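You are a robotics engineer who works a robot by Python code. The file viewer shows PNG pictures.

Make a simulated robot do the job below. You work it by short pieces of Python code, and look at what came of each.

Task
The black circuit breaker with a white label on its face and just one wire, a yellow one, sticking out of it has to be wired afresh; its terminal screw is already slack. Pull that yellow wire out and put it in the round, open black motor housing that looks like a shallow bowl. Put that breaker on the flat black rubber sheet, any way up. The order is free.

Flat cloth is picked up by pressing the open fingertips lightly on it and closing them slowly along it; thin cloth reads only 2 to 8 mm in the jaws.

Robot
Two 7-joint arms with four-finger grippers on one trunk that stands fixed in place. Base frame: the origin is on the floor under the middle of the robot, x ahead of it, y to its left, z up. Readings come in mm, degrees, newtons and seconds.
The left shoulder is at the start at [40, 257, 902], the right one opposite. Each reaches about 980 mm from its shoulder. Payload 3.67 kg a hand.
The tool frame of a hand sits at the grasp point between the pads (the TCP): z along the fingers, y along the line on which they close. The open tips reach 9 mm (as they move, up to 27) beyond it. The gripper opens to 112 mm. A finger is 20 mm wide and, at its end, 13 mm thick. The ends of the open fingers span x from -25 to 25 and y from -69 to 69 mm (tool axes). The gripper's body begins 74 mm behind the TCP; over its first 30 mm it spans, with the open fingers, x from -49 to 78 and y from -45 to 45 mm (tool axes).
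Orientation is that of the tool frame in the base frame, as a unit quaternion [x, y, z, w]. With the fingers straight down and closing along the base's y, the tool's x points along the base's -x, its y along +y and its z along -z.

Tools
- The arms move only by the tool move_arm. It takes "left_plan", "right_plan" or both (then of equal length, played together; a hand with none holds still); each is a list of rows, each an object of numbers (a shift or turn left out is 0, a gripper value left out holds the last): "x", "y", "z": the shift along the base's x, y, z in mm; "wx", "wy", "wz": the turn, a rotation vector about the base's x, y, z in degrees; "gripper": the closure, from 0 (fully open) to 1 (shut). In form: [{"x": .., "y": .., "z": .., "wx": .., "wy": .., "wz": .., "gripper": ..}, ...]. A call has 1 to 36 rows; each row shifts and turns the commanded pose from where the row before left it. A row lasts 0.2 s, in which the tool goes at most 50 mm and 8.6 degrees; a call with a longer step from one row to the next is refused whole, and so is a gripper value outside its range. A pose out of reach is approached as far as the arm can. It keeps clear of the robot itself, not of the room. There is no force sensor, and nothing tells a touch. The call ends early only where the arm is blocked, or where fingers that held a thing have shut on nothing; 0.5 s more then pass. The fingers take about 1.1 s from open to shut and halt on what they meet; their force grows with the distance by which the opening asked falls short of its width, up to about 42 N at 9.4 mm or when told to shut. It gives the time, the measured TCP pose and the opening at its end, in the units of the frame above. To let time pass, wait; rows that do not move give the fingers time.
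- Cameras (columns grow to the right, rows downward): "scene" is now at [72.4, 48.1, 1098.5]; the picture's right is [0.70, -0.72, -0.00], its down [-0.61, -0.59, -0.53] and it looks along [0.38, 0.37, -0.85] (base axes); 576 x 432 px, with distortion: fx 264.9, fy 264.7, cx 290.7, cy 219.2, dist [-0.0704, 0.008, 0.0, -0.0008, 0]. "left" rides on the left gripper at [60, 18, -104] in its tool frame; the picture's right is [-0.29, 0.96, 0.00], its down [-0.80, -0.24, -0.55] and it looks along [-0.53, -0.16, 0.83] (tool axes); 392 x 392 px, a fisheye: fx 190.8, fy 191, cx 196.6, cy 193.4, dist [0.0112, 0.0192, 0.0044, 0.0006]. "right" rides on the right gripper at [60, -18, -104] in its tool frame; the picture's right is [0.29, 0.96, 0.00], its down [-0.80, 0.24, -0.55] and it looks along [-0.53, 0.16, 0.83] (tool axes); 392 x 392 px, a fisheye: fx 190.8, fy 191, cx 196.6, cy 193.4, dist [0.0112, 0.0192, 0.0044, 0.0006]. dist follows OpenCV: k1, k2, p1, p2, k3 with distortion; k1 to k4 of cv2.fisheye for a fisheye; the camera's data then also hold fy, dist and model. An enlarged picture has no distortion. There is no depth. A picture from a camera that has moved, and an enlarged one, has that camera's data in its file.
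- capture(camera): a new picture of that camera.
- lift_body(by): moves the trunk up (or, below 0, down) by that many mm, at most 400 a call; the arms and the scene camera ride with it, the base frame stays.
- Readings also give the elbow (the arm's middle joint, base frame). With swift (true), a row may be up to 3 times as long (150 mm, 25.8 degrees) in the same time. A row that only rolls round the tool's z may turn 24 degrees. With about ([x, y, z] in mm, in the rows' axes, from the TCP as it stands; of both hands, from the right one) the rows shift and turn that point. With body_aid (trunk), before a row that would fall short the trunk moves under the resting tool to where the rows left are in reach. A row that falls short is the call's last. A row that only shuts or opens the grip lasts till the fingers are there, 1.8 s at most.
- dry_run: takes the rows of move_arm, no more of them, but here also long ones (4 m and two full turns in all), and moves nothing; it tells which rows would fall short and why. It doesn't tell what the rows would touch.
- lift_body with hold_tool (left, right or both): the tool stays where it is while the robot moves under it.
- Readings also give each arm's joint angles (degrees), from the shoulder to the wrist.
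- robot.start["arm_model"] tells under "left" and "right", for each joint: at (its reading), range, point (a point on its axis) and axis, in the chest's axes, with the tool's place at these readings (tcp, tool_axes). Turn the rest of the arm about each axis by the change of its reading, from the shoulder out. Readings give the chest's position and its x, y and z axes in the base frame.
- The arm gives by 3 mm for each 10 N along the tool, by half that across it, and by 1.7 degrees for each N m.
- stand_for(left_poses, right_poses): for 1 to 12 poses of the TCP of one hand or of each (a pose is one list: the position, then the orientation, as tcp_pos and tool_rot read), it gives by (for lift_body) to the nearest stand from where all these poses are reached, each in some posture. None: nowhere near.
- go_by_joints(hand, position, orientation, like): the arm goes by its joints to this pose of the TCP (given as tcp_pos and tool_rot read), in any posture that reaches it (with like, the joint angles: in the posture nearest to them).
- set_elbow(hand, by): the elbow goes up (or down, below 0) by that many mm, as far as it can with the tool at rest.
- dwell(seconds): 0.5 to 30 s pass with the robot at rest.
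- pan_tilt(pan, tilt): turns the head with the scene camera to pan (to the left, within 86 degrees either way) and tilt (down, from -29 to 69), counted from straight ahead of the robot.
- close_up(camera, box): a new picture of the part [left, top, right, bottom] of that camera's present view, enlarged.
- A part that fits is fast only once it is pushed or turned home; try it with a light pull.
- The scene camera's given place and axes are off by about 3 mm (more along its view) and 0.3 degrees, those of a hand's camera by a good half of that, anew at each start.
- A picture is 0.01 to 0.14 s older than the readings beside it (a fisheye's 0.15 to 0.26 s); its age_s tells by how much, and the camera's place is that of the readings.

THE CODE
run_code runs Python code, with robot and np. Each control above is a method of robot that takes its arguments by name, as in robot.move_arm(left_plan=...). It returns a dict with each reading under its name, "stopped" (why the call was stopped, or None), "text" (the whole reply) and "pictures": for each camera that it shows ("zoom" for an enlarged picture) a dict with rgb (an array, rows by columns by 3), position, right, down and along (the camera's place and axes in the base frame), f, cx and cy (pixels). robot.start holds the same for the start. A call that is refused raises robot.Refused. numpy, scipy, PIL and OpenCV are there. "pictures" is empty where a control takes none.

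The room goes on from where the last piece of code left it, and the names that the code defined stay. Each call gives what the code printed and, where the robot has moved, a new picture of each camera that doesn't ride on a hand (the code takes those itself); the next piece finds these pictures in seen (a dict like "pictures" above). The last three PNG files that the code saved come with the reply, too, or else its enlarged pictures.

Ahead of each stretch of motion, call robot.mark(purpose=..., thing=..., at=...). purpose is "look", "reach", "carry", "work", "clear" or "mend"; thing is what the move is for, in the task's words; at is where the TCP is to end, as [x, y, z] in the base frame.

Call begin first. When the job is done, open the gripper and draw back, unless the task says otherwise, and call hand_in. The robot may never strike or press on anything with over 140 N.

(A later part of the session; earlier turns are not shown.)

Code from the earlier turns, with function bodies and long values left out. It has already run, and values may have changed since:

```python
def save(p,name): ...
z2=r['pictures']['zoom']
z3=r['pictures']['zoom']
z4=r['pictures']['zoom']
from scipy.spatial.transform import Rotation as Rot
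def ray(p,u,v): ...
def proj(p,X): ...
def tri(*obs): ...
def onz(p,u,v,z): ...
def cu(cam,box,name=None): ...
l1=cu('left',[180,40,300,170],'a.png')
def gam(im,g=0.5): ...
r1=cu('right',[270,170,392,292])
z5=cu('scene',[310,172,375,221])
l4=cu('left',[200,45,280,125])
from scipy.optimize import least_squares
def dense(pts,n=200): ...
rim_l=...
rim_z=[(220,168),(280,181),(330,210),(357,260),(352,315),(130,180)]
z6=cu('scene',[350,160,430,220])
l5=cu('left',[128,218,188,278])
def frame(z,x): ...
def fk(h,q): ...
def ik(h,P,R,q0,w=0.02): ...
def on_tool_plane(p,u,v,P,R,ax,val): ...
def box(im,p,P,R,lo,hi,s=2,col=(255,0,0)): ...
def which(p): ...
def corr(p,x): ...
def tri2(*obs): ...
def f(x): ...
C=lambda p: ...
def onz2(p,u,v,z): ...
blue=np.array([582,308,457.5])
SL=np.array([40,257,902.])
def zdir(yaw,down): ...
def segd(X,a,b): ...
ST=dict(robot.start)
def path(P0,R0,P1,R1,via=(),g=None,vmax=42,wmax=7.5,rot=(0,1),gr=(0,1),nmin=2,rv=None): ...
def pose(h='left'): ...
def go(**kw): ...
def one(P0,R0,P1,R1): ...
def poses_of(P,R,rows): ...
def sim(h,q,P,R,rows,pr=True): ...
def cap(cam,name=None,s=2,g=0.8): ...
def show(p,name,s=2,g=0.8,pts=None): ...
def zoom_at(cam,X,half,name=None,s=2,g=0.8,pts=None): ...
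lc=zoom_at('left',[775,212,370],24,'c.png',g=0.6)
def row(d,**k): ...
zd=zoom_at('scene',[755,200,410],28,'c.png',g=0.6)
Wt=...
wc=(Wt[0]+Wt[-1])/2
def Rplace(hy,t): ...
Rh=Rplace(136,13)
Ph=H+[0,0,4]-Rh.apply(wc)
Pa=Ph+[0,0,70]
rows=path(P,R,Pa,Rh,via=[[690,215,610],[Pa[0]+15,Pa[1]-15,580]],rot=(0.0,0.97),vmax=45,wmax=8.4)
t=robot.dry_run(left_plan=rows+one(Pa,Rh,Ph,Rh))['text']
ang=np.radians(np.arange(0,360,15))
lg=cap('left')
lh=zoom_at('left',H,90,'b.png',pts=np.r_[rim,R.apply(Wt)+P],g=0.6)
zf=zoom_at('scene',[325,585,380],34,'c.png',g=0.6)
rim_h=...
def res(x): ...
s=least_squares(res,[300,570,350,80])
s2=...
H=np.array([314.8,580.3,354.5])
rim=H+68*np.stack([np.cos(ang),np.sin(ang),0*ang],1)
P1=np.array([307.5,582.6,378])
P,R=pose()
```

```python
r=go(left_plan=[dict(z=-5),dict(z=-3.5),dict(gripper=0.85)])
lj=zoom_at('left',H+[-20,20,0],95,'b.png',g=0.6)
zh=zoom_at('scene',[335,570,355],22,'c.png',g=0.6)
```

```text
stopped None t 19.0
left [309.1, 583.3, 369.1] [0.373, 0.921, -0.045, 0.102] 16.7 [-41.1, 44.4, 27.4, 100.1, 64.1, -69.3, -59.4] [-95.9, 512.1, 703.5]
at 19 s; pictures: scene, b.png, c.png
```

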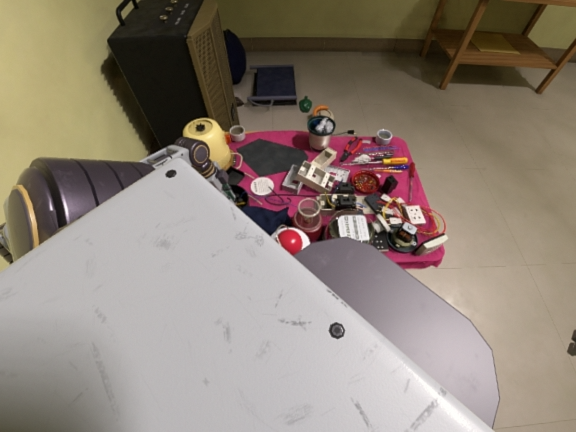

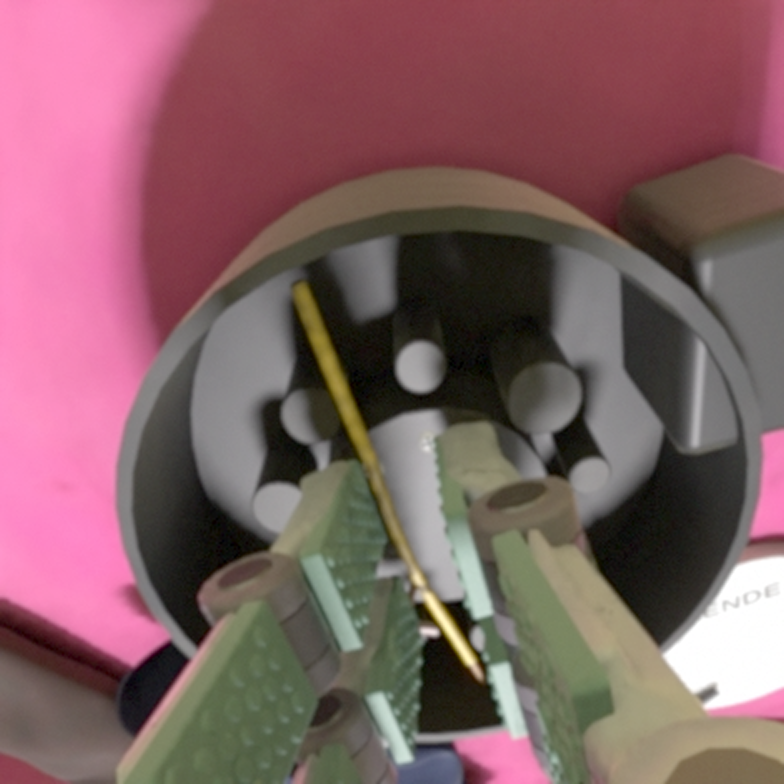

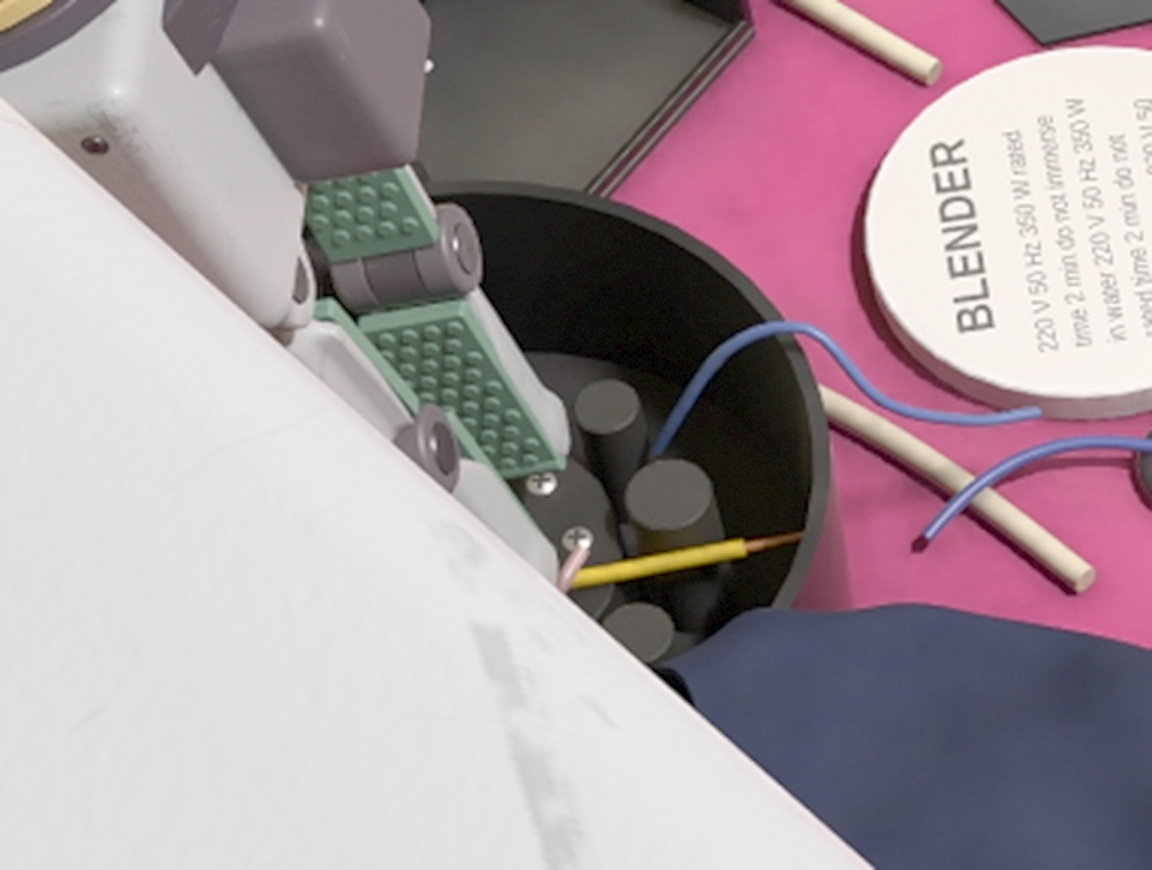

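```python
P,R=pose()
Bo=np.array([776.1,215.1,372.5]);Bf=zdir(-17.3,0);Bs=zdir(72.7,0)
o,d=ray(C(z3),274/2,609/2);tt=((np.array([768.6,234])-o[:2])@d[:2])/(d[:2]@d[:2]);print('bottom',o+d*tt)
print('now',[onz(C(zd),q[0]/2,q[1]/2,372.5) for q in [(402,445),(484,532),(480,407),(563,494)]])
Rb=frame(zdir(-17.3,61),[0,0,-1]);zb_=Rb.apply([0,0,1]);Pb=Bo-8*Bf+[0,0,-4.5];Pbp=Pb-60*zb_
Pu=P+[0,0,70]
up=[dict(z=8),dict(z=18),dict(z=26),dict(z=18)]
rows=path(Pu,R,Pbp,Rb,via=[Pu+[20,-20,130],Pbp+[-90,40,210]],g=(0.85,0.55),gr=(0.1,0.6),vmax=47)
print(len(rows),robot.dry_run(left_plan=up+rows+one(Pbp,Rb,Pb,Rb))['text'])
for p_,r_ in poses_of(Pu,R,rows): print(p_.round(),r_.inv().apply(blue-p_).round())
```

```text
bottom [768.39898906 234.74364327 302.98792825]
now [array([769.3, 234.1, 372.5]), array([759.7, 204.8, 372.5]), array([793. , 227.1, 372.5]), array([783.1, 197.5, 372.5])]
17 every row is in reach
[311. 581. 449.] [-376.  -10.   79.]
[321. 572. 471.] [-357.  -17.  101.]
[343. 552. 498.] [-319.  -27.  126.]
[372. 525. 520.] [-272.  -36.  142.]
[403. 497. 536.] [-222.  -42.  150.]
[436. 467. 547.] [-173.  -46.  150.]
[469. 438. 554.] [-125.  -47.  145.]
[503. 408. 558.] [-77. -45. 135.]
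[538. 379. 557.] [-32. -41. 119.]
[572. 349. 552.] [ 10. -33.  98.]
[606. 321. 543.] [ 49. -24.  72.]
[640. 295. 529.] [ 83. -12.  40.]
[672. 270. 509.] [111.   0.   4.]
[702. 249. 482.] [129.  13. -39.]
[724. 235. 452.] [137.  24. -80.]
[736. 228. 430.] [ 137.   29. -107.]
[741. 226. 420.] [ 136.   31. -118.]
at 19 s; pictures: scene
```

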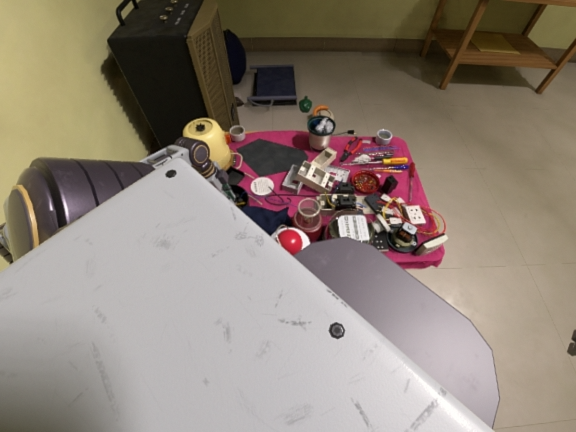

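```python
robot.mark(purpose='clear',thing='yellow wire',at=[float(v) for v in Pu])
r=go(left_plan=up)
lk=cu('left',[110,40,290,220]);show(lk,'a.png',g=0.6)
P,R=pose()
rows=path(P,R,Pbp,Rb,via=[P+[20,-20,130],Pbp+[-90,40,210]],g=(0.85,0.55),gr=(0.1,0.6),vmax=47)
t=robot.dry_run(left_plan=rows+one(Pbp,Rb,Pb,Rb))['text'];assert t.startswith('every'),t
robot.mark(purpose='reach',thing='black circuit breaker',at=[float(v) for v in Pb])
r=go(left_plan=rows)
P,R=pose()
Bc=np.array([Bo+a*Bf+b*Bs+[0,0,c] for a in(-13,13) for b in(-16,16) for c in (0,-70)])
ll=zoom_at('left',Bo+[0,0,-20],65,'b.png',pts=Bc,g=0.6)
zi=zoom_at('scene',[580,650,302],45,'c.png')
```

```text
stopped None t 20.2
left [309.8, 581.8, 440.1] [0.373, 0.921, -0.044, 0.102] 16.7 [-46.4, 45.4, 36.9, 108.3, 67.3, -75.9, -56.2] [-110.7, 521.2, 722.8]
stopped None t 25.1
left [738.8, 225.8, 418.5] [0.144, 0.958, -0.037, 0.247] 50.0 [34.4, 22.0, -32.9, 68.0, 33.3, -60.7, 2.2] [249.3, 371.1, 642.0]
at 25 s; pictures: scene, a.png, b.png, c.png
```

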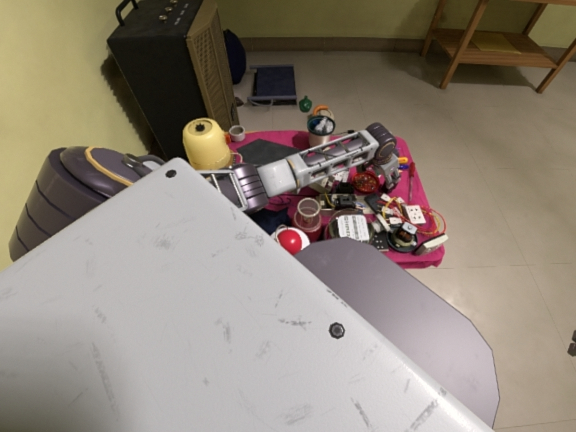

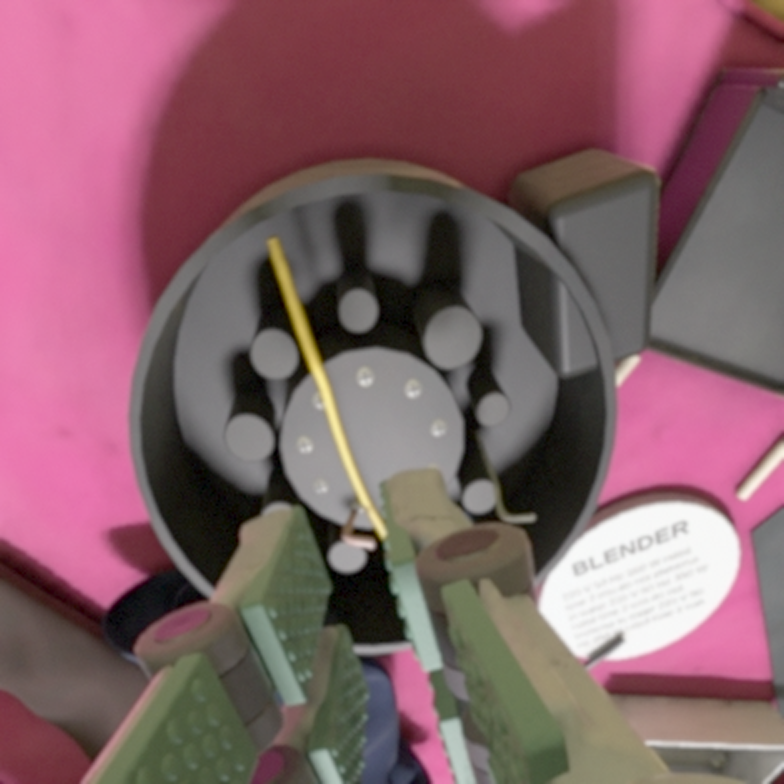

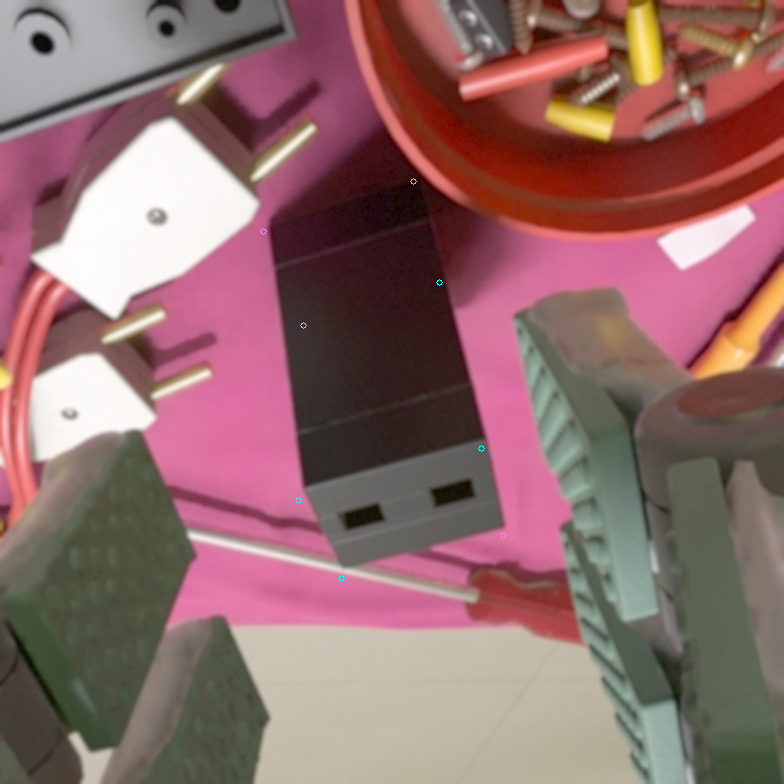

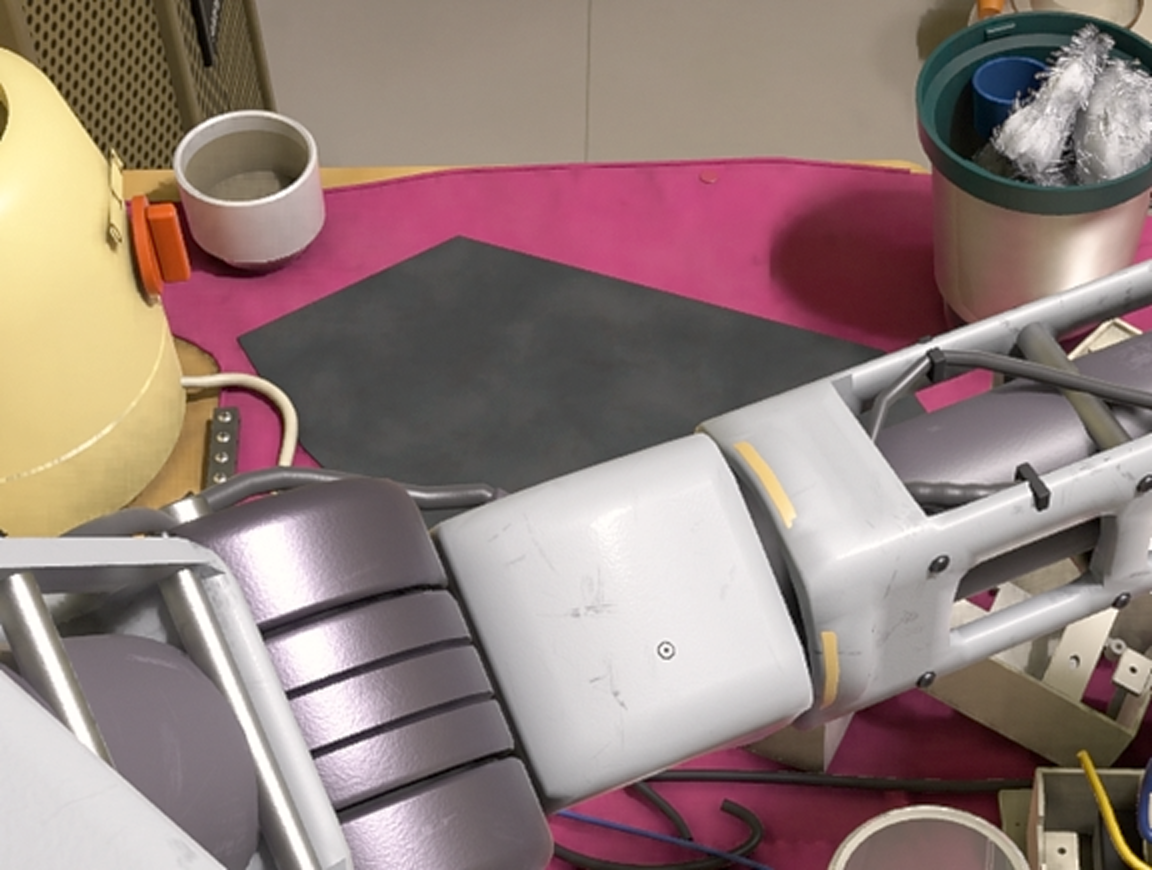

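```python
cs=[]
for n,a,b in [('back-left',(483,440),(427,573)),('back-right',(305,487),(478,267)),('front-left',(504,526),(220,556)),('front-right',(345,568),(273,270))]:
    X,e=tri((ll,a[0]/2,a[1]/2),(lc,b[0]/2,b[1]/2));cs.append(X);print(n,X,e,R.inv().apply(X-P).round(1))
print(np.mean(cs,0))
o,d=ray(ll,271/2,222/2);tt=((cs[1][:2]-o[:2])@d[:2])/(d[:2]@d[:2]);print('bottom',o+d*tt)
print([np.round([(onz(ll,q[0]/2,q[1]/2,328)-Bo)@v for v in(Bf,Bs)]) for q in [(420,172),(470,208),(530,230),(600,238)]])
print('sheet corner',tri((lg,606/2,305/2),(C(zf),960/2,248/2),(l1,204,340)))
print('sheet',[onz(C(zi),q[0]/2,q[1]/2,303) for q in [(237,338),(460,236)]],[onz(C(z2),*q,303) for q in [(285,229),(440,198),(521,140),(499,102)]])
print('cup top',tri((C(zi),1050/2,105/2),(C(r1),546/2,540/2)))
```

```text
back-left [770.8 233.5 369.4] [0.7, 0.7] [-1.1 16.8 56.7]
back-right [764.1 201.  365.7] [1.2, 1.2] [ -2.  -16.3  61.4]
front-left [797.7 225.1 367.8] [0.7, 0.7] [-24.9  16.6  71.7]
front-right [789.2 193.2 366.4] [0.9, 0.9] [-25.4 -16.4  73.5]
[780.45  213.2   367.325]
bottom [764.94390937 202.44068861 292.18649343]
[array([-33.,  17.]), array([-23.,  24.]), array([-14.,  34.]), array([-8., 47.])]
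sheet corner (array([487.5, 614.7, 302.7]), [1.1, 0.9, 0.2])
sheet [array([521.8, 802.8, 303. ]), array([636., 780., 303.])] [array([484.8, 616. , 303. ]), array([598.9, 547.3, 303. ]), array([696.4, 543.2, 303. ]), array([717.4, 588.4, 303. ])]
cup top (array([780.2, 560.4, 412.8]), [1.5, 1.5])
at 25 s; pictures: none, as the robot has not moved
```

```python
Pt=P+59*R.apply([0,0,1])+Bf*2
rows=path(P,R,Pt,R,vmax=20,g=(0.55,0.59),gr=(0,0.01))+[dict(gripper=0.67),dict(gripper=0.80)]
r=go(left_plan=rows)
Pgr,Rgr=pose()
lm=zoom_at('left',Bo+[0,0,-25],80,'b.png',pts=Bc,g=0.6)
Ps=np.array([575,655,Pgr[2]+2]);Rs=Rot.from_euler('z',25,degrees=True)*Rgr;Psa=Ps+[0,0,35]
rows=path(Pgr,Rgr,Psa,Rs,via=[Pgr+[0,0,170],Pgr+[-10,20,210],Psa+[10,-20,190],Psa+[0,0,110]],rot=(0.2,0.85),vmax=42)
print(len(rows),robot.dry_run(left_plan=rows+one(Psa,Rs,Ps,Rs))['text'])
for p_,r_ in poses_of(Pgr,Rgr,rows): print(p_.round(),r_.inv().apply(blue-p_).round())
```

```text
stopped None t 27.9
left [769.2, 219.0, 368.2] [0.145, 0.957, -0.039, 0.248] 33.3 [39.9, 15.0, -33.9, 49.5, 33.9, -51.5, -3.8] [279.3, 328.6, 657.6]
19 every row is in reach
[769. 219. 378.] [ 141.   29. -169.]
[769. 220. 401.] [ 152.   29. -149.]
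[767. 223. 438.] [ 167.   26. -115.]
[761. 236. 477.] [178.  15. -77.]
[750. 261. 507.] [177.  -2. -41.]
[736. 293. 528.] [168. -23. -12.]
[720. 329. 542.] [156. -48.  10.]
[704. 366. 550.] [142. -76.  27.]
[687. 403. 554.] [ 128. -107.   40.]
[670. 441. 555.] [ 116. -139.   48.]
[654. 478. 554.] [ 104. -173.   53.]
[637. 516. 549.] [  93. -207.   53.]
[621. 553. 540.] [  84. -243.   49.]
[605. 588. 526.] [  74. -277.   38.]
[591. 620. 505.] [  65. -309.   19.]
[580. 644. 474.] [  46. -333.   -6.]
[576. 653. 438.] [  26. -343.  -36.]
[575. 655. 415.] [  14. -345.  -56.]
[575. 655. 405.] [  10. -345.  -64.]
at 28 s; pictures: scene, b.png
```

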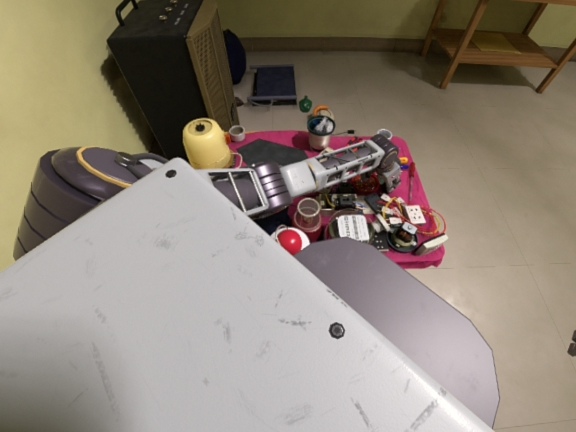

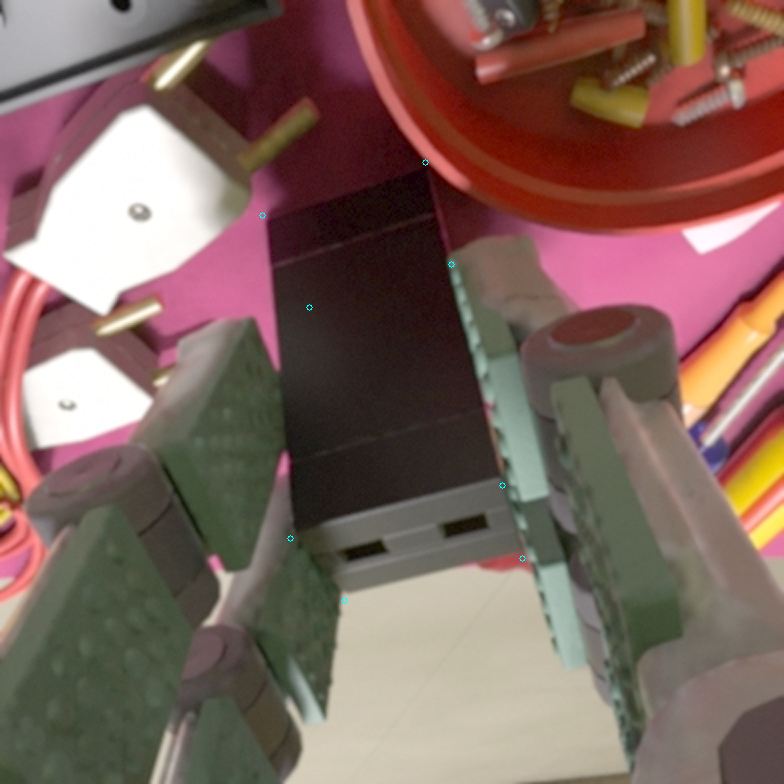

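```python
Ps=np.array([580,659,Pgr[2]+2]);Psa=Ps+[0,0,12]
rows=path(Pgr,Rgr,Psa,Rs,via=[Pgr+[0,0,140],Pgr+[-10,20,165],Psa+[10,-20,160],Psa+[0,0,110]],rot=(0.2,0.8),vmax=42)
t=robot.dry_run(left_plan=rows+one(Psa,Rs,Ps,Rs))['text'];assert t.startswith('every'),t
robot.mark(purpose='carry',thing='black circuit breaker',at=[float(v) for v in Ps])
r=go(left_plan=rows)
P,R=pose();Bt=Rgr.inv().apply(Bc-Pgr)
print(np.degrees((R*Rgr.inv()).as_rotvec()),(R.apply(Bt)+P).round(1))
ln=zoom_at('left',(R.apply(Bt)+P).mean(0)+[0,0,10],80,'b.png',pts=R.apply(Bt)+P,g=0.6)
lo=cap('left','a.png')
zj=zoom_at('scene',P+[0,0,-30],35,'c.png',g=0.6)
```

```text
stopped stopped in row 6 (left hand): the held thing left the tool; the commanded pose is now the measured one t 29.4
left [739.8, 284.4, 493.1] [0.127, 0.96, -0.03, 0.248] 21.9 [35.1, 28.0, -28.0, 75.9, 36.6, -68.9, 2.1] [246.9, 408.8, 656.9]
[0.4888735  0.01615827 2.27969072] [[730.1 268.7 497.3]
 [730.1 269.3 427.3]
 [738.4 299.6 497.5]
 [738.4 300.2 427.5]
 [755.3 261.9 497.2]
 [755.2 262.5 427.2]
 [763.6 292.8 497.5]
 [763.5 293.4 427.5]]
at 29 s; pictures: scene, b.png, a.png, c.png
```

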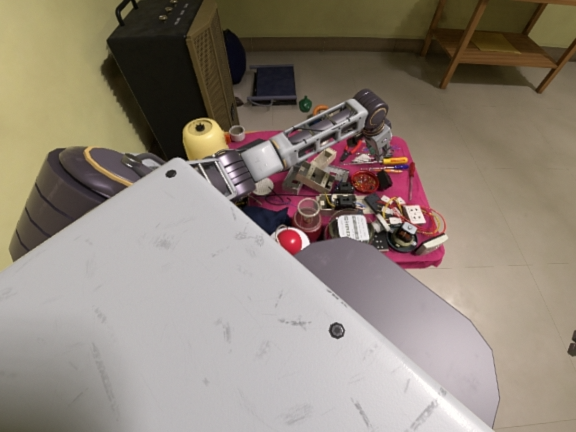

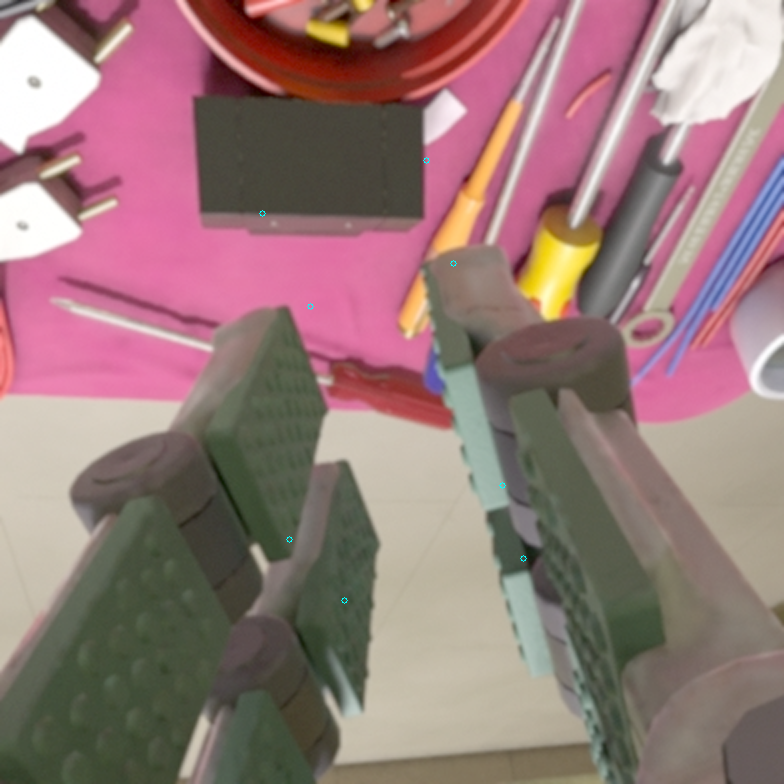

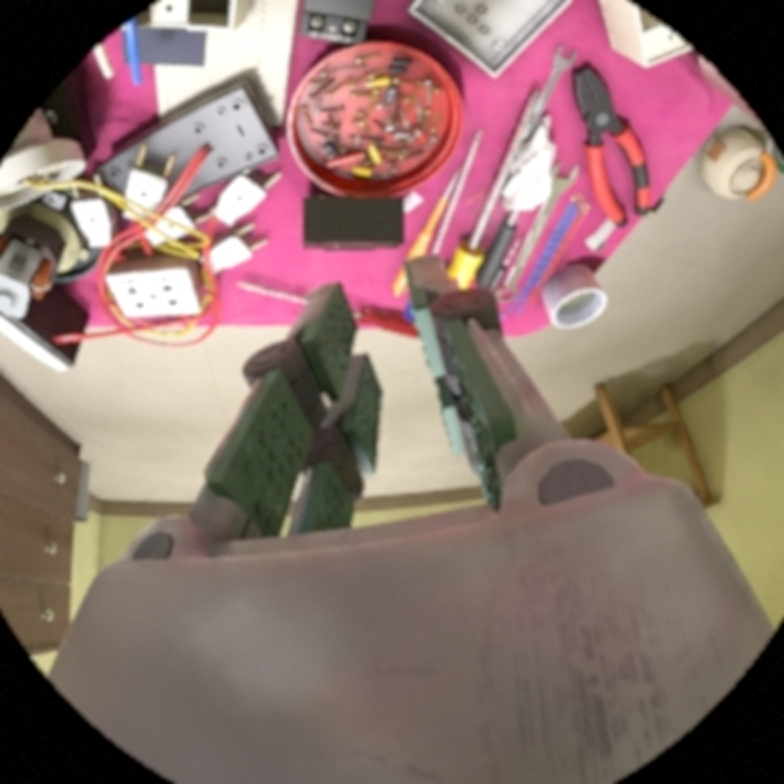

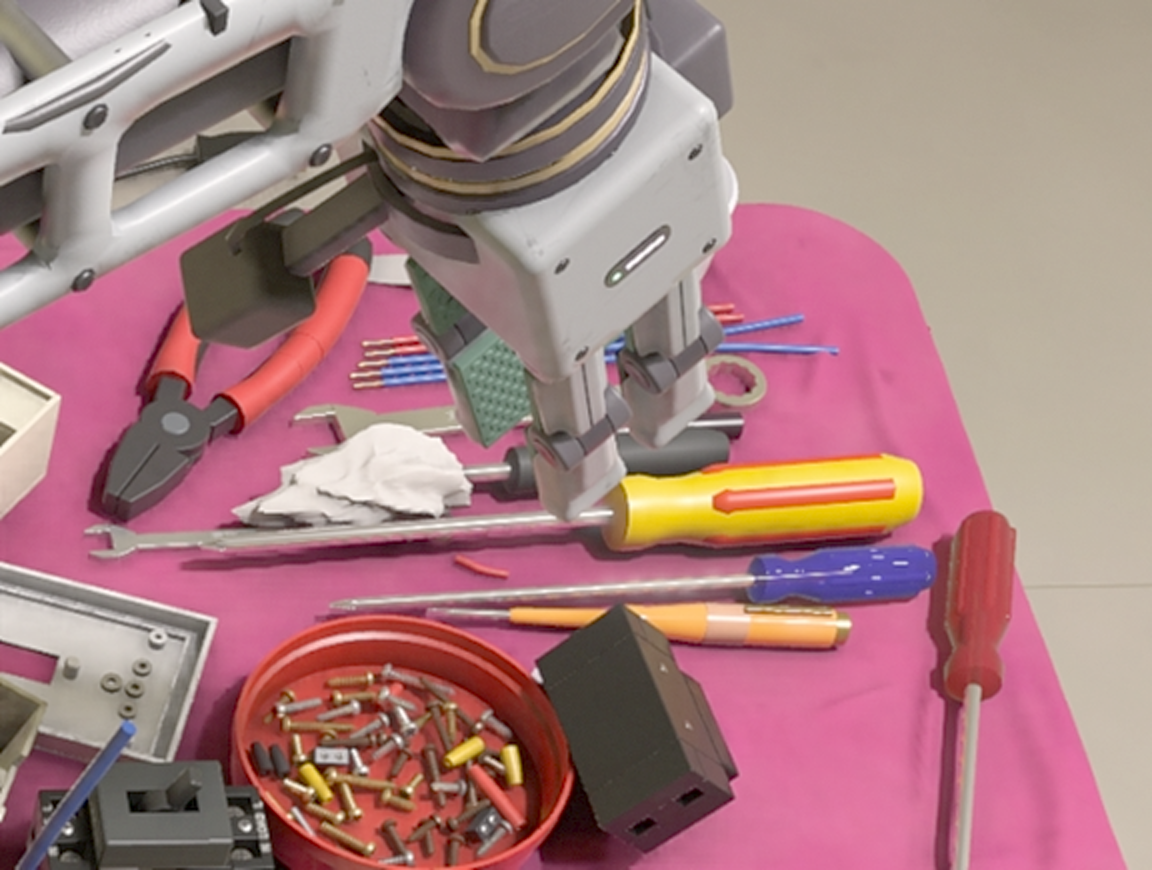

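```python
print(r['text'])
zk=cu('scene',[350,160,430,220]);show(zk,'a.png',g=0.55)
lp=zoom_at('left',[790,255,325],42,'b.png',g=0.5)
rf=zoom_at('right',[790,255,325],16,'c.png',g=0.5)
```

```text
clock: 29.4
left_tcp_pos: [739.8, 284.4, 493.1]
left_tool_rot: [0.127, 0.96, -0.03, 0.248]
left_gripper_width: 21.9
left_joint angles: [35.1, 28.0, -28.0, 75.9, 36.6, -68.9, 2.1]
left_elbow: [246.9, 408.8, 656.9]
right_tcp_pos: [465.1, -364.6, 611.2]
right_tool_rot: [0.0, 1.0, 0.0, -0.001]
right_gripper_width: 111.8
right_joint angles: [44.6, 76.0, -50.5, 118.6, -101.2, 90.3, -141.1]
right_elbow: [128.9, -588.3, 838.0]
left joints allow a turn about the tool's z of: [190.0, -200.0]
trunk travel left (down, up): [-23.0, 491.0]
chest position: [3.6, -0.8, 902.1]
chest axes: [[1.0, -0.0003, -0.0043], [0.0003, 1.0, 0.0007], [0.0043, -0.0007, 1.0]]
head pan, tilt: [44.0, 58.1]
stopped in row 6 (left hand): the held thing left the tool; the commanded pose is now the measured one
at 29 s; pictures: a.png, b.png, c.png
```

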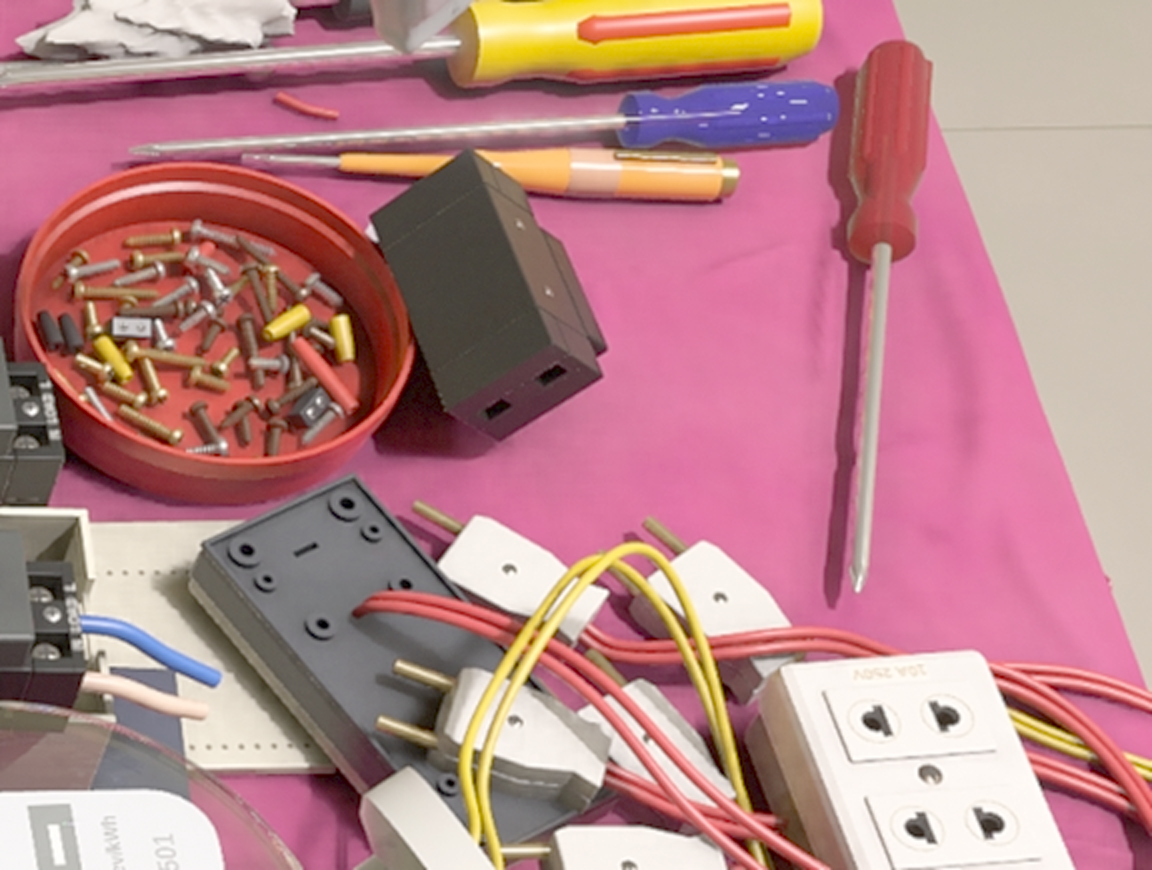

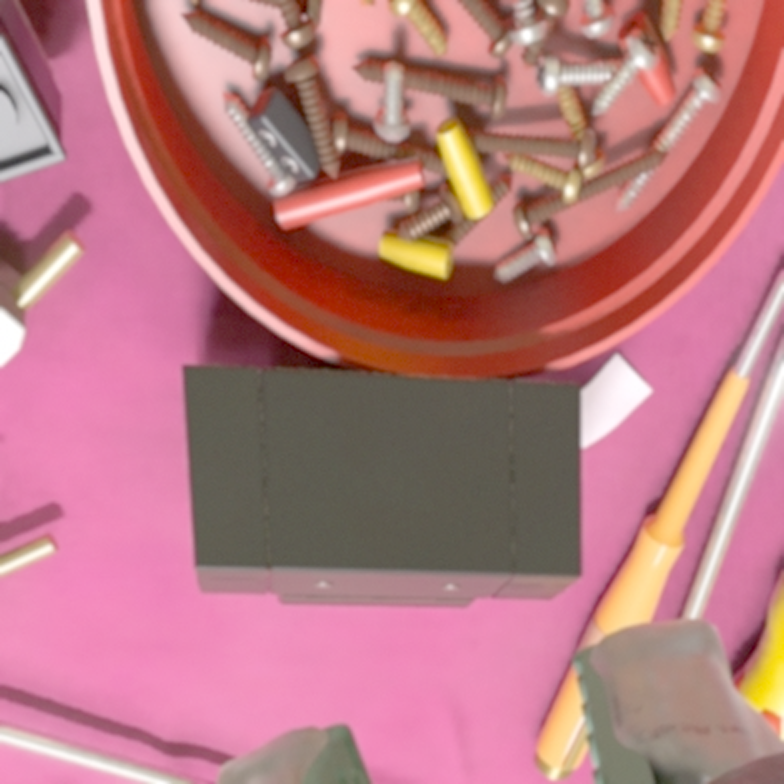

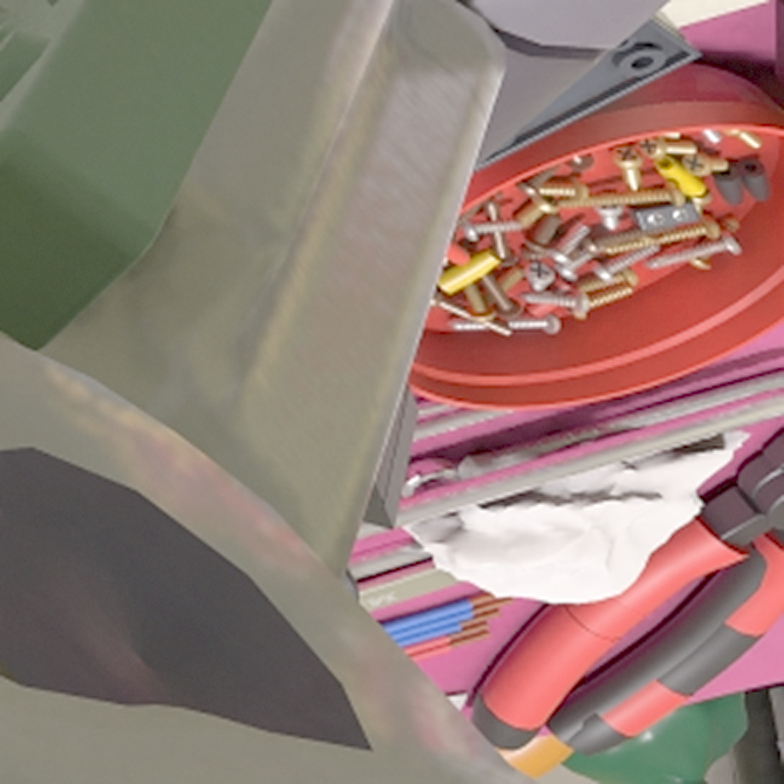

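```python
zo={'A':(369,217),'B':(470,149),'C':(553,345),'D':(445,408),'E':(603,375),'F':(499,441)}
lo_={'A':(580,384),'B':(581,573),'C':(196,566),'D':(184,366),'E':(200,591),'G':(551,598)}
pts={}
for k in 'ABCDE':
    pts[k],e=tri((C(zk),zo[k][0]/2,zo[k][1]/2),(lp,lo_[k][0]/2,lo_[k][1]/2));print(k,pts[k],e)
# local: x across (near->far), y long (right->left), z out of back
def model(x):
    L,Wd,D=x[6:9]
    loc={'A':(-Wd/2,L/2,0),'B':(Wd/2,L/2,0),'C':(Wd/2,-L/2,0),'D':(-Wd/2,-L/2,0),'E':(Wd/2,-L/2,-D),'F':(-Wd/2,-L/2,-D),'G':(Wd/2,L/2,-D)}
    Rr=Rot.from_rotvec(x[3:6]);return {k:Rr.apply(v)+x[:3] for k,v in loc.items()}
def f2(x):
    m=model(x);return np.concatenate([proj(C(zk),m[k])[0]*2-zo[k] for k in zo]+[proj(lp,m[k])[0]*2-lo_[k] for k in lo_])
s=least_squares(f2,[785,250,340,0,-0.5,-0.5,69,32,25]);print(s.x.round(2),s.fun.round(1));BX=s.x
RB=Rot.from_rotvec(BX[3:6]);print(RB.as_matrix().round(3));print({k:v.round(1) for k,v in model(BX).items()})
rz=np.array([(200,164),(330,198),(405,290),(410,370),(345,447),(235,465),(105,422),(20,310),(62,203)])/2
rl=np.array([(97,20),(125,140),(200,250),(300,338),(560,365),(670,310),(760,205)])/2
s=least_squares(lambda x:[np.linalg.norm(onz2(lp,*q,x[2])[:2]-x[:2])-x[3] for q in rl]+[np.linalg.norm(onz2(C(zk),*q,x[2])[:2]-x[:2])-x[3] for q in rz],[730,300,325,50]);print('bowl',s.x,s.fun.round(1));bowl=s.x
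print('tester',tri((C(zk),341/2,162/2),(lp,738/2,373/2)),tri((C(zk),735/2,180/2),(lp,553/2,770/2)))
print('plug1',tri((C(zk),510/2,568/2),(ln,34/2,82/2)),'plug2',tri((C(zk),720/2,597/2),(ln,22/2,226/2)))
print('paper',tri((C(z6),437/2,242/2),(lp,651/2,390/2)),tri((C(z6),378/2,214/2),(lp,651/2,390/2)))
```

```text
A [800.9 285.7 322.6] [1.5, 1.5]
B [819.  272.3 345.8] [1.4, 1.4]
C [773.8 217.4 348.1] [1.2, 1.2]
D [755.8 231.5 325.9] [1.2, 1.2]
E [788.5 205.7 332.4] [1.4, 1.4]
[ 7.8664e+02  2.5190e+02  3.3569e+02 -3.0000e-01 -8.2000e-01 -6.2000e-01
  7.0110e+01  3.2300e+01  2.5980e+01] [-6.7  3.8 -9.   2.7 -7.2  1.8 -3.2  6.7 -5.6  5.6 -5.   5.8 -1.   6.6
  0.9  4.1  2.7  4.8  0.8  6.3  1.5  4.9 -0.5  2.3]
[[ 0.517  0.622 -0.588]
 [-0.395  0.783  0.481]
 [ 0.76  -0.016  0.65 ]]
{'A': array([800.1, 285.7, 322.9]), 'B': array([816.8, 273. , 347.4]), 'C': array([773.2, 218.1, 348.5]), 'D': array([756.5, 230.8, 324. ]), 'E': array([788.5, 205.6, 331.6]), 'F': array([771.8, 218.3, 307.1]), 'G': array([832.1, 260.5, 330.5])}
bowl [746.0120086  297.1238159  321.16942388  53.20340126] [ 0.6  0.6 -1.7 -2.4 -2.8 -1.1 -0.6  0.6  3.2  1.2  1.3  1.8  0.1 -1.1
 -0.1  0.4]
tester (array([831.3, 309.7, 302.5]), [1.8, 1.8]) (array([908.2, 224. , 300.4]), [0.4, 0.4])
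plug1 (array([732.5, 191.8, 314. ]), [1.5, 1.5]) plug2 (array([763.7, 146.6, 313.2]), [1.3, 1.3])
paper (array([857.7, 285.9, 262.2]), [6.3, 6.3]) (array([827.4, 292.9, 297.5]), [1.5, 1.5])
at 29 s; pictures: none, as the robot has not moved
```

```python
P,R=pose()
Bcn=BX[:3]+RB.apply([0,0,-13]);print(Bcn)
def grasp(t,yw,lean=0,p=4.5,a=-12):
    R_=frame(zdir(yw,90-t),[0,0,-1])*Rot.from_euler('x',-lean,degrees=True)
    return Bcn+R_.apply([-p,0,a]),R_
for t,yw,lean in [(35,-38.5,0),(37,-36,0),(37,-36,2),(40,-38.5,0),(40,-35,3)]:
    Pg,Rg=grasp(t,yw,lean);wr=Pg-221.5*Rg.apply([0,0,1])
    out=[]
    for dz in (0,22):
        rows=path(P,R,Pg+[0,0,dz],Rg,via=[Pg+[0,0,dz]-70*Rg.apply([0,0,1])],vmax=30)
        out.append((round(np.linalg.norm(wr+[0,0,dz]-SL)),robot.dry_run(left_plan=rows)['text'][:150]))
    print(t,yw,lean,Pg.round(),wr.round(),out)
print('lever2',tri((C(z5),667/2,200/2),(C(l5),985/3,240/3)))
```

```text
[794.28906117 245.65054571 327.23452123]
35 -38.5 0 [792. 248. 340.] [692. 327. 521.] [(759, 'left hand would fall short: row 9 (row 9: the arm is stretched; short by 5.0 mm and 1.0 degrees; no clear posture reaches the last pose from here; wit'), (748, 'every row is in reach')]
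37 -36 0 [791. 248. 340.] [684. 326. 516.] [(753, 'every row is in reach'), (742, 'every row is in reach')]
37 -36 2 [791. 247. 340.] [679. 319. 516.] [(749, 'every row is in reach'), (738, 'every row is in reach')]
40 -38.5 0 [791. 248. 339.] [680. 337. 509.] [(755, 'every row is in reach'), (744, 'every row is in reach')]
40 -35 3 [790. 248. 339.] [667. 320. 509.] [(743, 'every row is in reach'), (732, 'every row is in reach')]
lever2 (array([664.8, 326.1, 352.9]), [0.0, 0.0])
at 29 s; pictures: scene
```

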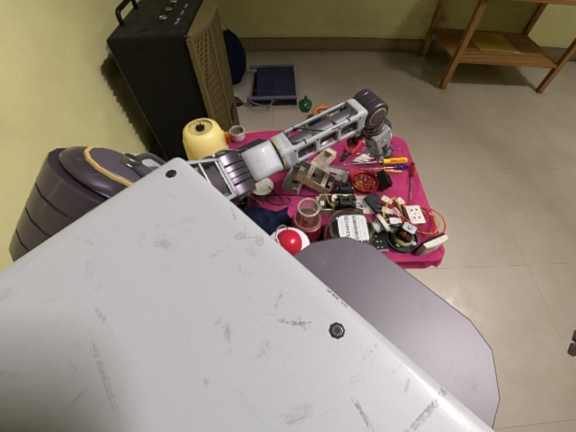

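```python
Pg,Rg=grasp(37,-37.5,0.5);zg_=Rg.apply([0,0,1]);Pp=Pg-48*zg_
robot.mark(purpose='mend',thing='black circuit breaker',at=[float(v) for v in Pg])
r=robot.lift_body(by=-21);ST.update(r);print(r['stopped'],r['left_tcp_pos'],r['chest position'])
P,R=pose()
rows=path(P,R,Pp,Rg,via=[Pp-25*zg_],g=(0.8,0.21),gr=(0,0.6),vmax=28)
t=robot.dry_run(left_plan=rows+one(Pp,Rg,Pg,Rg))['text'];assert t.startswith('every'),t
r=go(left_plan=rows)
P,R=pose();BP=np.array(list(model(BX).values()))
brim=bowl[:3]+bowl[3]*np.stack([np.cos(ang),np.sin(ang),0*ang],1)
lq=zoom_at('left',Bcn,85,'b.png',pts=np.r_[BP,brim],g=0.55)
zl=zoom_at('scene',Bcn+[0,0,20],28,'c.png',g=0.55)
print(Pp,R.inv().apply(BP-P).round(1))
```

```text
None [740.5, 284.6, 473.5] [3.4, -0.8, 880.8]
stopped None t 32.1
left [768.5, 266.6, 376.8] [0.305, 0.897, -0.098, 0.304] 88.3 [38.2, 21.6, -28.0, 51.3, 56.6, -51.1, -40.8] [267.5, 372.8, 640.0]
[768.17549241 265.02821834 377.85899486] [[ 22.1  33.9  51.4]
 [ -9.5  34.1  44.6]
 [ -9.5 -36.   42.3]
 [ 22.1 -36.2  49.1]
 [-15.  -36.8  67.7]
 [ 16.6 -37.   74.5]
 [-14.9  33.3  69.9]]
at 32 s; pictures: scene, b.png, c.png
```

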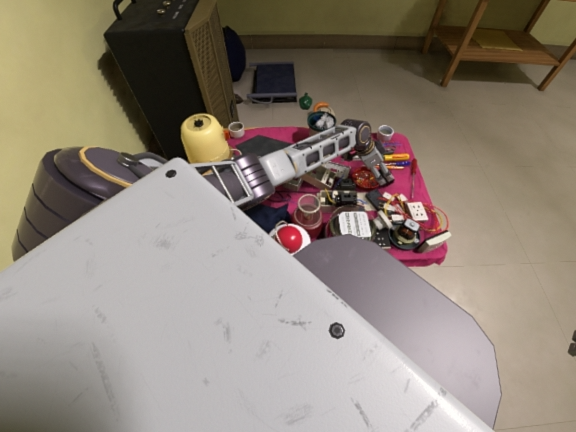

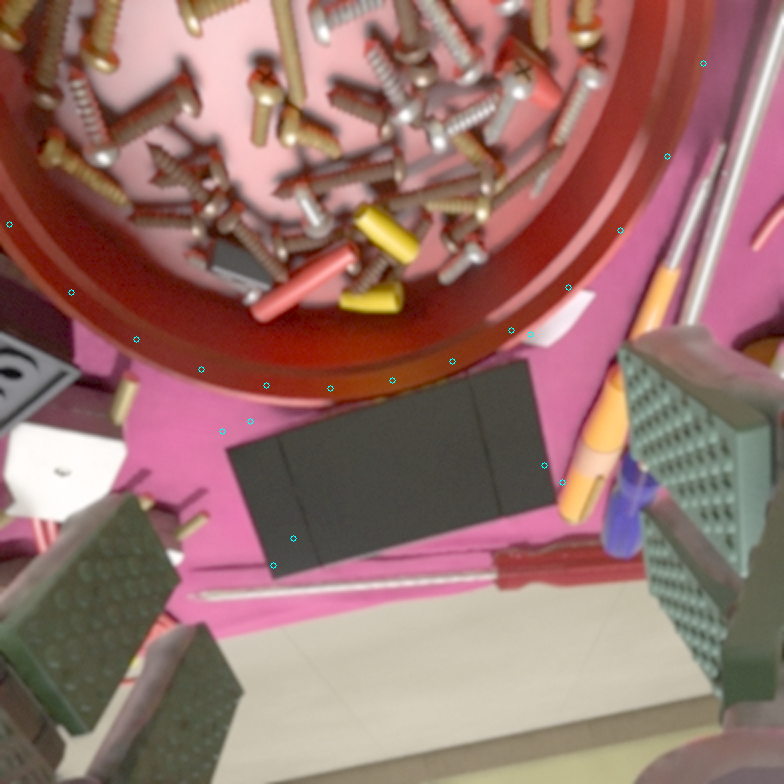

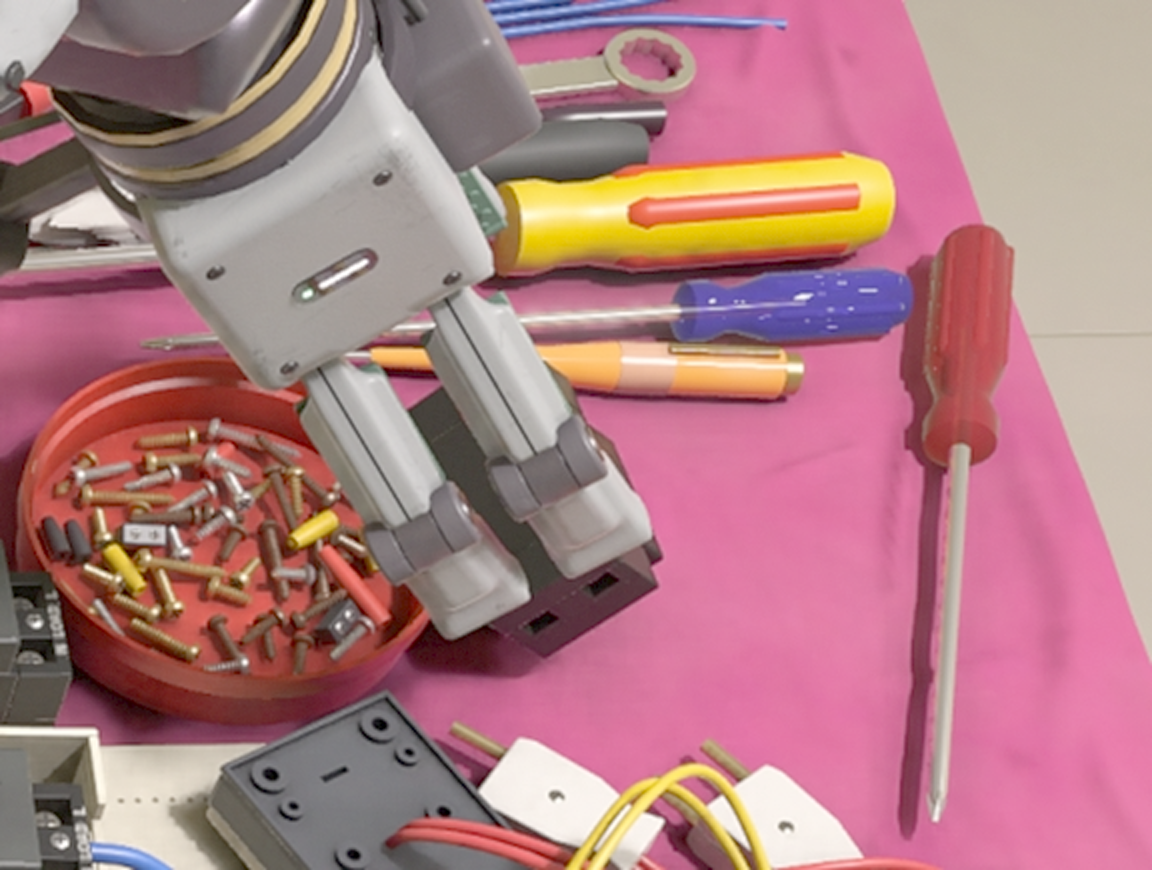

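```python
qo={'A':(528,358),'B':(556,504),'C':(273,578),'D':(226,449)}
def f3(x):
    m=model(x);return np.concatenate([0.5*(proj(C(zk),m[k])[0]*2-zo[k]) for k in zo]+[proj(lp,m[k])[0]*2-lo_[k] for k in lo_]+[2*(proj(lq,m[k])[0]*2-qo[k]) for k in qo])
s=least_squares(f3,BX);print(s.x.round(2),s.fun.round(1));BX=s.x
RB=Rot.from_rotvec(BX[3:6]);BP=np.array(list(model(BX).values()));print(BP.round(1));print(R.inv().apply(BP-P).round(1))
rq=np.array([(20,262),(90,335),(200,388),(300,404),(545,318),(620,235),(680,130),(710,20)])/2
s=least_squares(lambda x:[2*(np.linalg.norm(onz2(lq,*q,x[2])[:2]-x[:2])-x[3]) for q in rq]+[np.linalg.norm(onz2(lp,*q,x[2])[:2]-x[:2])-x[3] for q in rl]+[np.linalg.norm(onz2(C(zk),*q,x[2])[:2]-x[:2])-x[3] for q in rz],bowl);print('bowl',s.x,s.fun.round(1));bowl=s.x
a2=np.radians(np.arange(-90,40,10));print(R.inv().apply(bowl[:3]+(bowl[3]+1)*np.stack([np.cos(a2),np.sin(a2),0*a2],1)-P).round(1))
print('face block edge',BX[:3]+RB.apply([-16,0,-36]))
```

```text
[ 7.8243e+02  2.5369e+02  3.4270e+02 -2.4000e-01 -7.9000e-01 -6.2000e-01
  6.6990e+01  3.0740e+01  3.1200e+01] [ -6.8  -5.2  -8.2  -2.9  -7.2  -4.2  -4.6  -4.7  -4.9   0.7  -3.8  -2.3
  -1.3   9.9  -3.4   7.    3.2   6.3   3.5  10.9  10.1   2.3  -3.7   1.3
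  -1.5  -4.    1.7  -3.4  -5.3  -4.3 -12.1  -3.9]
[[794.2 287.1 332.4]
 [810.8 273.9 354.7]
 [770.7 220.3 352.9]
 [754.1 233.5 330.7]
 [789.1 207.2 331.4]
 [772.5 220.4 309.2]
 [829.2 260.9 333.2]]
[[ 20.7  31.4  40.4]
 [ -9.6  31.3  35.5]
 [ -9.5 -35.7  36.8]
 [ 20.8 -35.5  41.6]
 [-14.5 -35.1  67.6]
 [ 15.9 -35.   72.4]
 [-14.6  31.9  66.3]]
bowl [743.97237486 296.26739863 325.18632692  52.76591393] [-2.2  1.1  1.3  1.7  1.2 -0.6  0.1  0.1 -1.1 -1.3 -3.5 -4.  -3.3 -1.1
 -0.  -0.6  1.9  0.6  1.3  2.8  1.6  0.5  0.7  0. ]
[[ 34.9 -34.5  37.9]
 [ 29.4 -28.2  42.1]
 [ 24.9 -20.8  45.6]
 [ 21.5 -12.5  48.3]
 [ 19.3  -3.6  50.1]
 [ 18.4   5.7  50.9]
 [ 18.7  15.1  50.8]
 [ 20.4  24.2  49.6]
 [ 23.3  32.9  47.5]
 [ 27.3  40.8  44.6]
 [ 32.4  47.7  40.8]
 [ 38.3  53.5  36.3]
 [ 45.   57.8  31.3]]
face block edge [795.02299285 245.4532298  306.28872417]
at 32 s; pictures: none, as the robot has not moved
```

```python
for k,q,z in [('E',(657,584),332),('F',(545,657),308),('A',(408,411),324)]:
    print(k,onz(C(zl),q[0]/2,q[1]/2,z),onz(C(zk),zo[k][0]/2,zo[k][1]/2,z))
print('plug',onz(C(zl),557/2,796/2,314),onz(C(zk),255,284,314),onz(lq,63/2,471/2,314),onz(ln,17,41,314))
print('tester',onz(lq,670/2,266/2,304),onz(lp,738/2,373/2,304),onz(C(zk),341/2,162/2,304))
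def f4(x):
    m=model(np.r_[x,69.5,32.3,26]);return np.concatenate([(proj(lq,m[k])[0]*2-qo[k]) for k in qo]+[(x[3:]-[-0.3,-0.82,-0.62])*100])
s=least_squares(f4,BX[:6]);print(s.x.round(2),s.fun.round(1));BX=np.r_[s.x,69.5,32.3,26]
RB=Rot.from_rotvec(BX[3:6]);BP=np.array(list(model(BX).values()));print(R.inv().apply(BP-P).round(1))
lr=cap('left');print(R.inv().apply(lr['position']-P),R.inv().apply(lq['position']-P))
print('tips',on_tool_plane(lq,619/2,345/2,P,R,1,44),on_tool_plane(lq,137/2,497/2,P,R,1,-44),on_tool_plane(lq,181/2,578/2,P,R,1,-44),on_tool_plane(lq,243/2,691/2,P,R,1,-44))
```

```text
E [790.7 205.6 332. ] [790.8 205.5 332. ]
F [773.8 218.1 308. ] [773.6 218.3 308. ]
A [803.5 284.4 324. ] [801.5 284.9 324. ]
plug [733.6 190.7 314. ] [734.2 191.2 314. ] [734.6 188.5 314. ] [731.1 192.9 314. ]
tester [834.4 305.7 304. ] [828.1 310.5 304. ] [832.1 308.8 304. ]
[ 7.8830e+02  2.4875e+02  3.3838e+02 -2.9000e-01 -8.2000e-01 -6.3000e-01] [-0.9  0.6  0.8 -0.6  0.8  0.9 -0.5 -0.9  0.9 -0.3 -1.3]
[[ 17.5  32.3  50.8]
 [-14.1  32.1  44.1]
 [-13.3 -37.4  42.5]
 [ 18.3 -37.2  49.1]
 [-18.6 -38.1  67.9]
 [ 13.  -37.8  74.6]
 [-19.5  31.4  69.6]]
[  57.96005298   17.36247482 -103.30555032] [  57.96005298   17.36247482 -103.30555032]
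tips [24. 44. 17.] [ 24. -44.  14.] [  6. -44.  14.] [-24. -44.  14.]
at 32 s; pictures: none, as the robot has not moved
```

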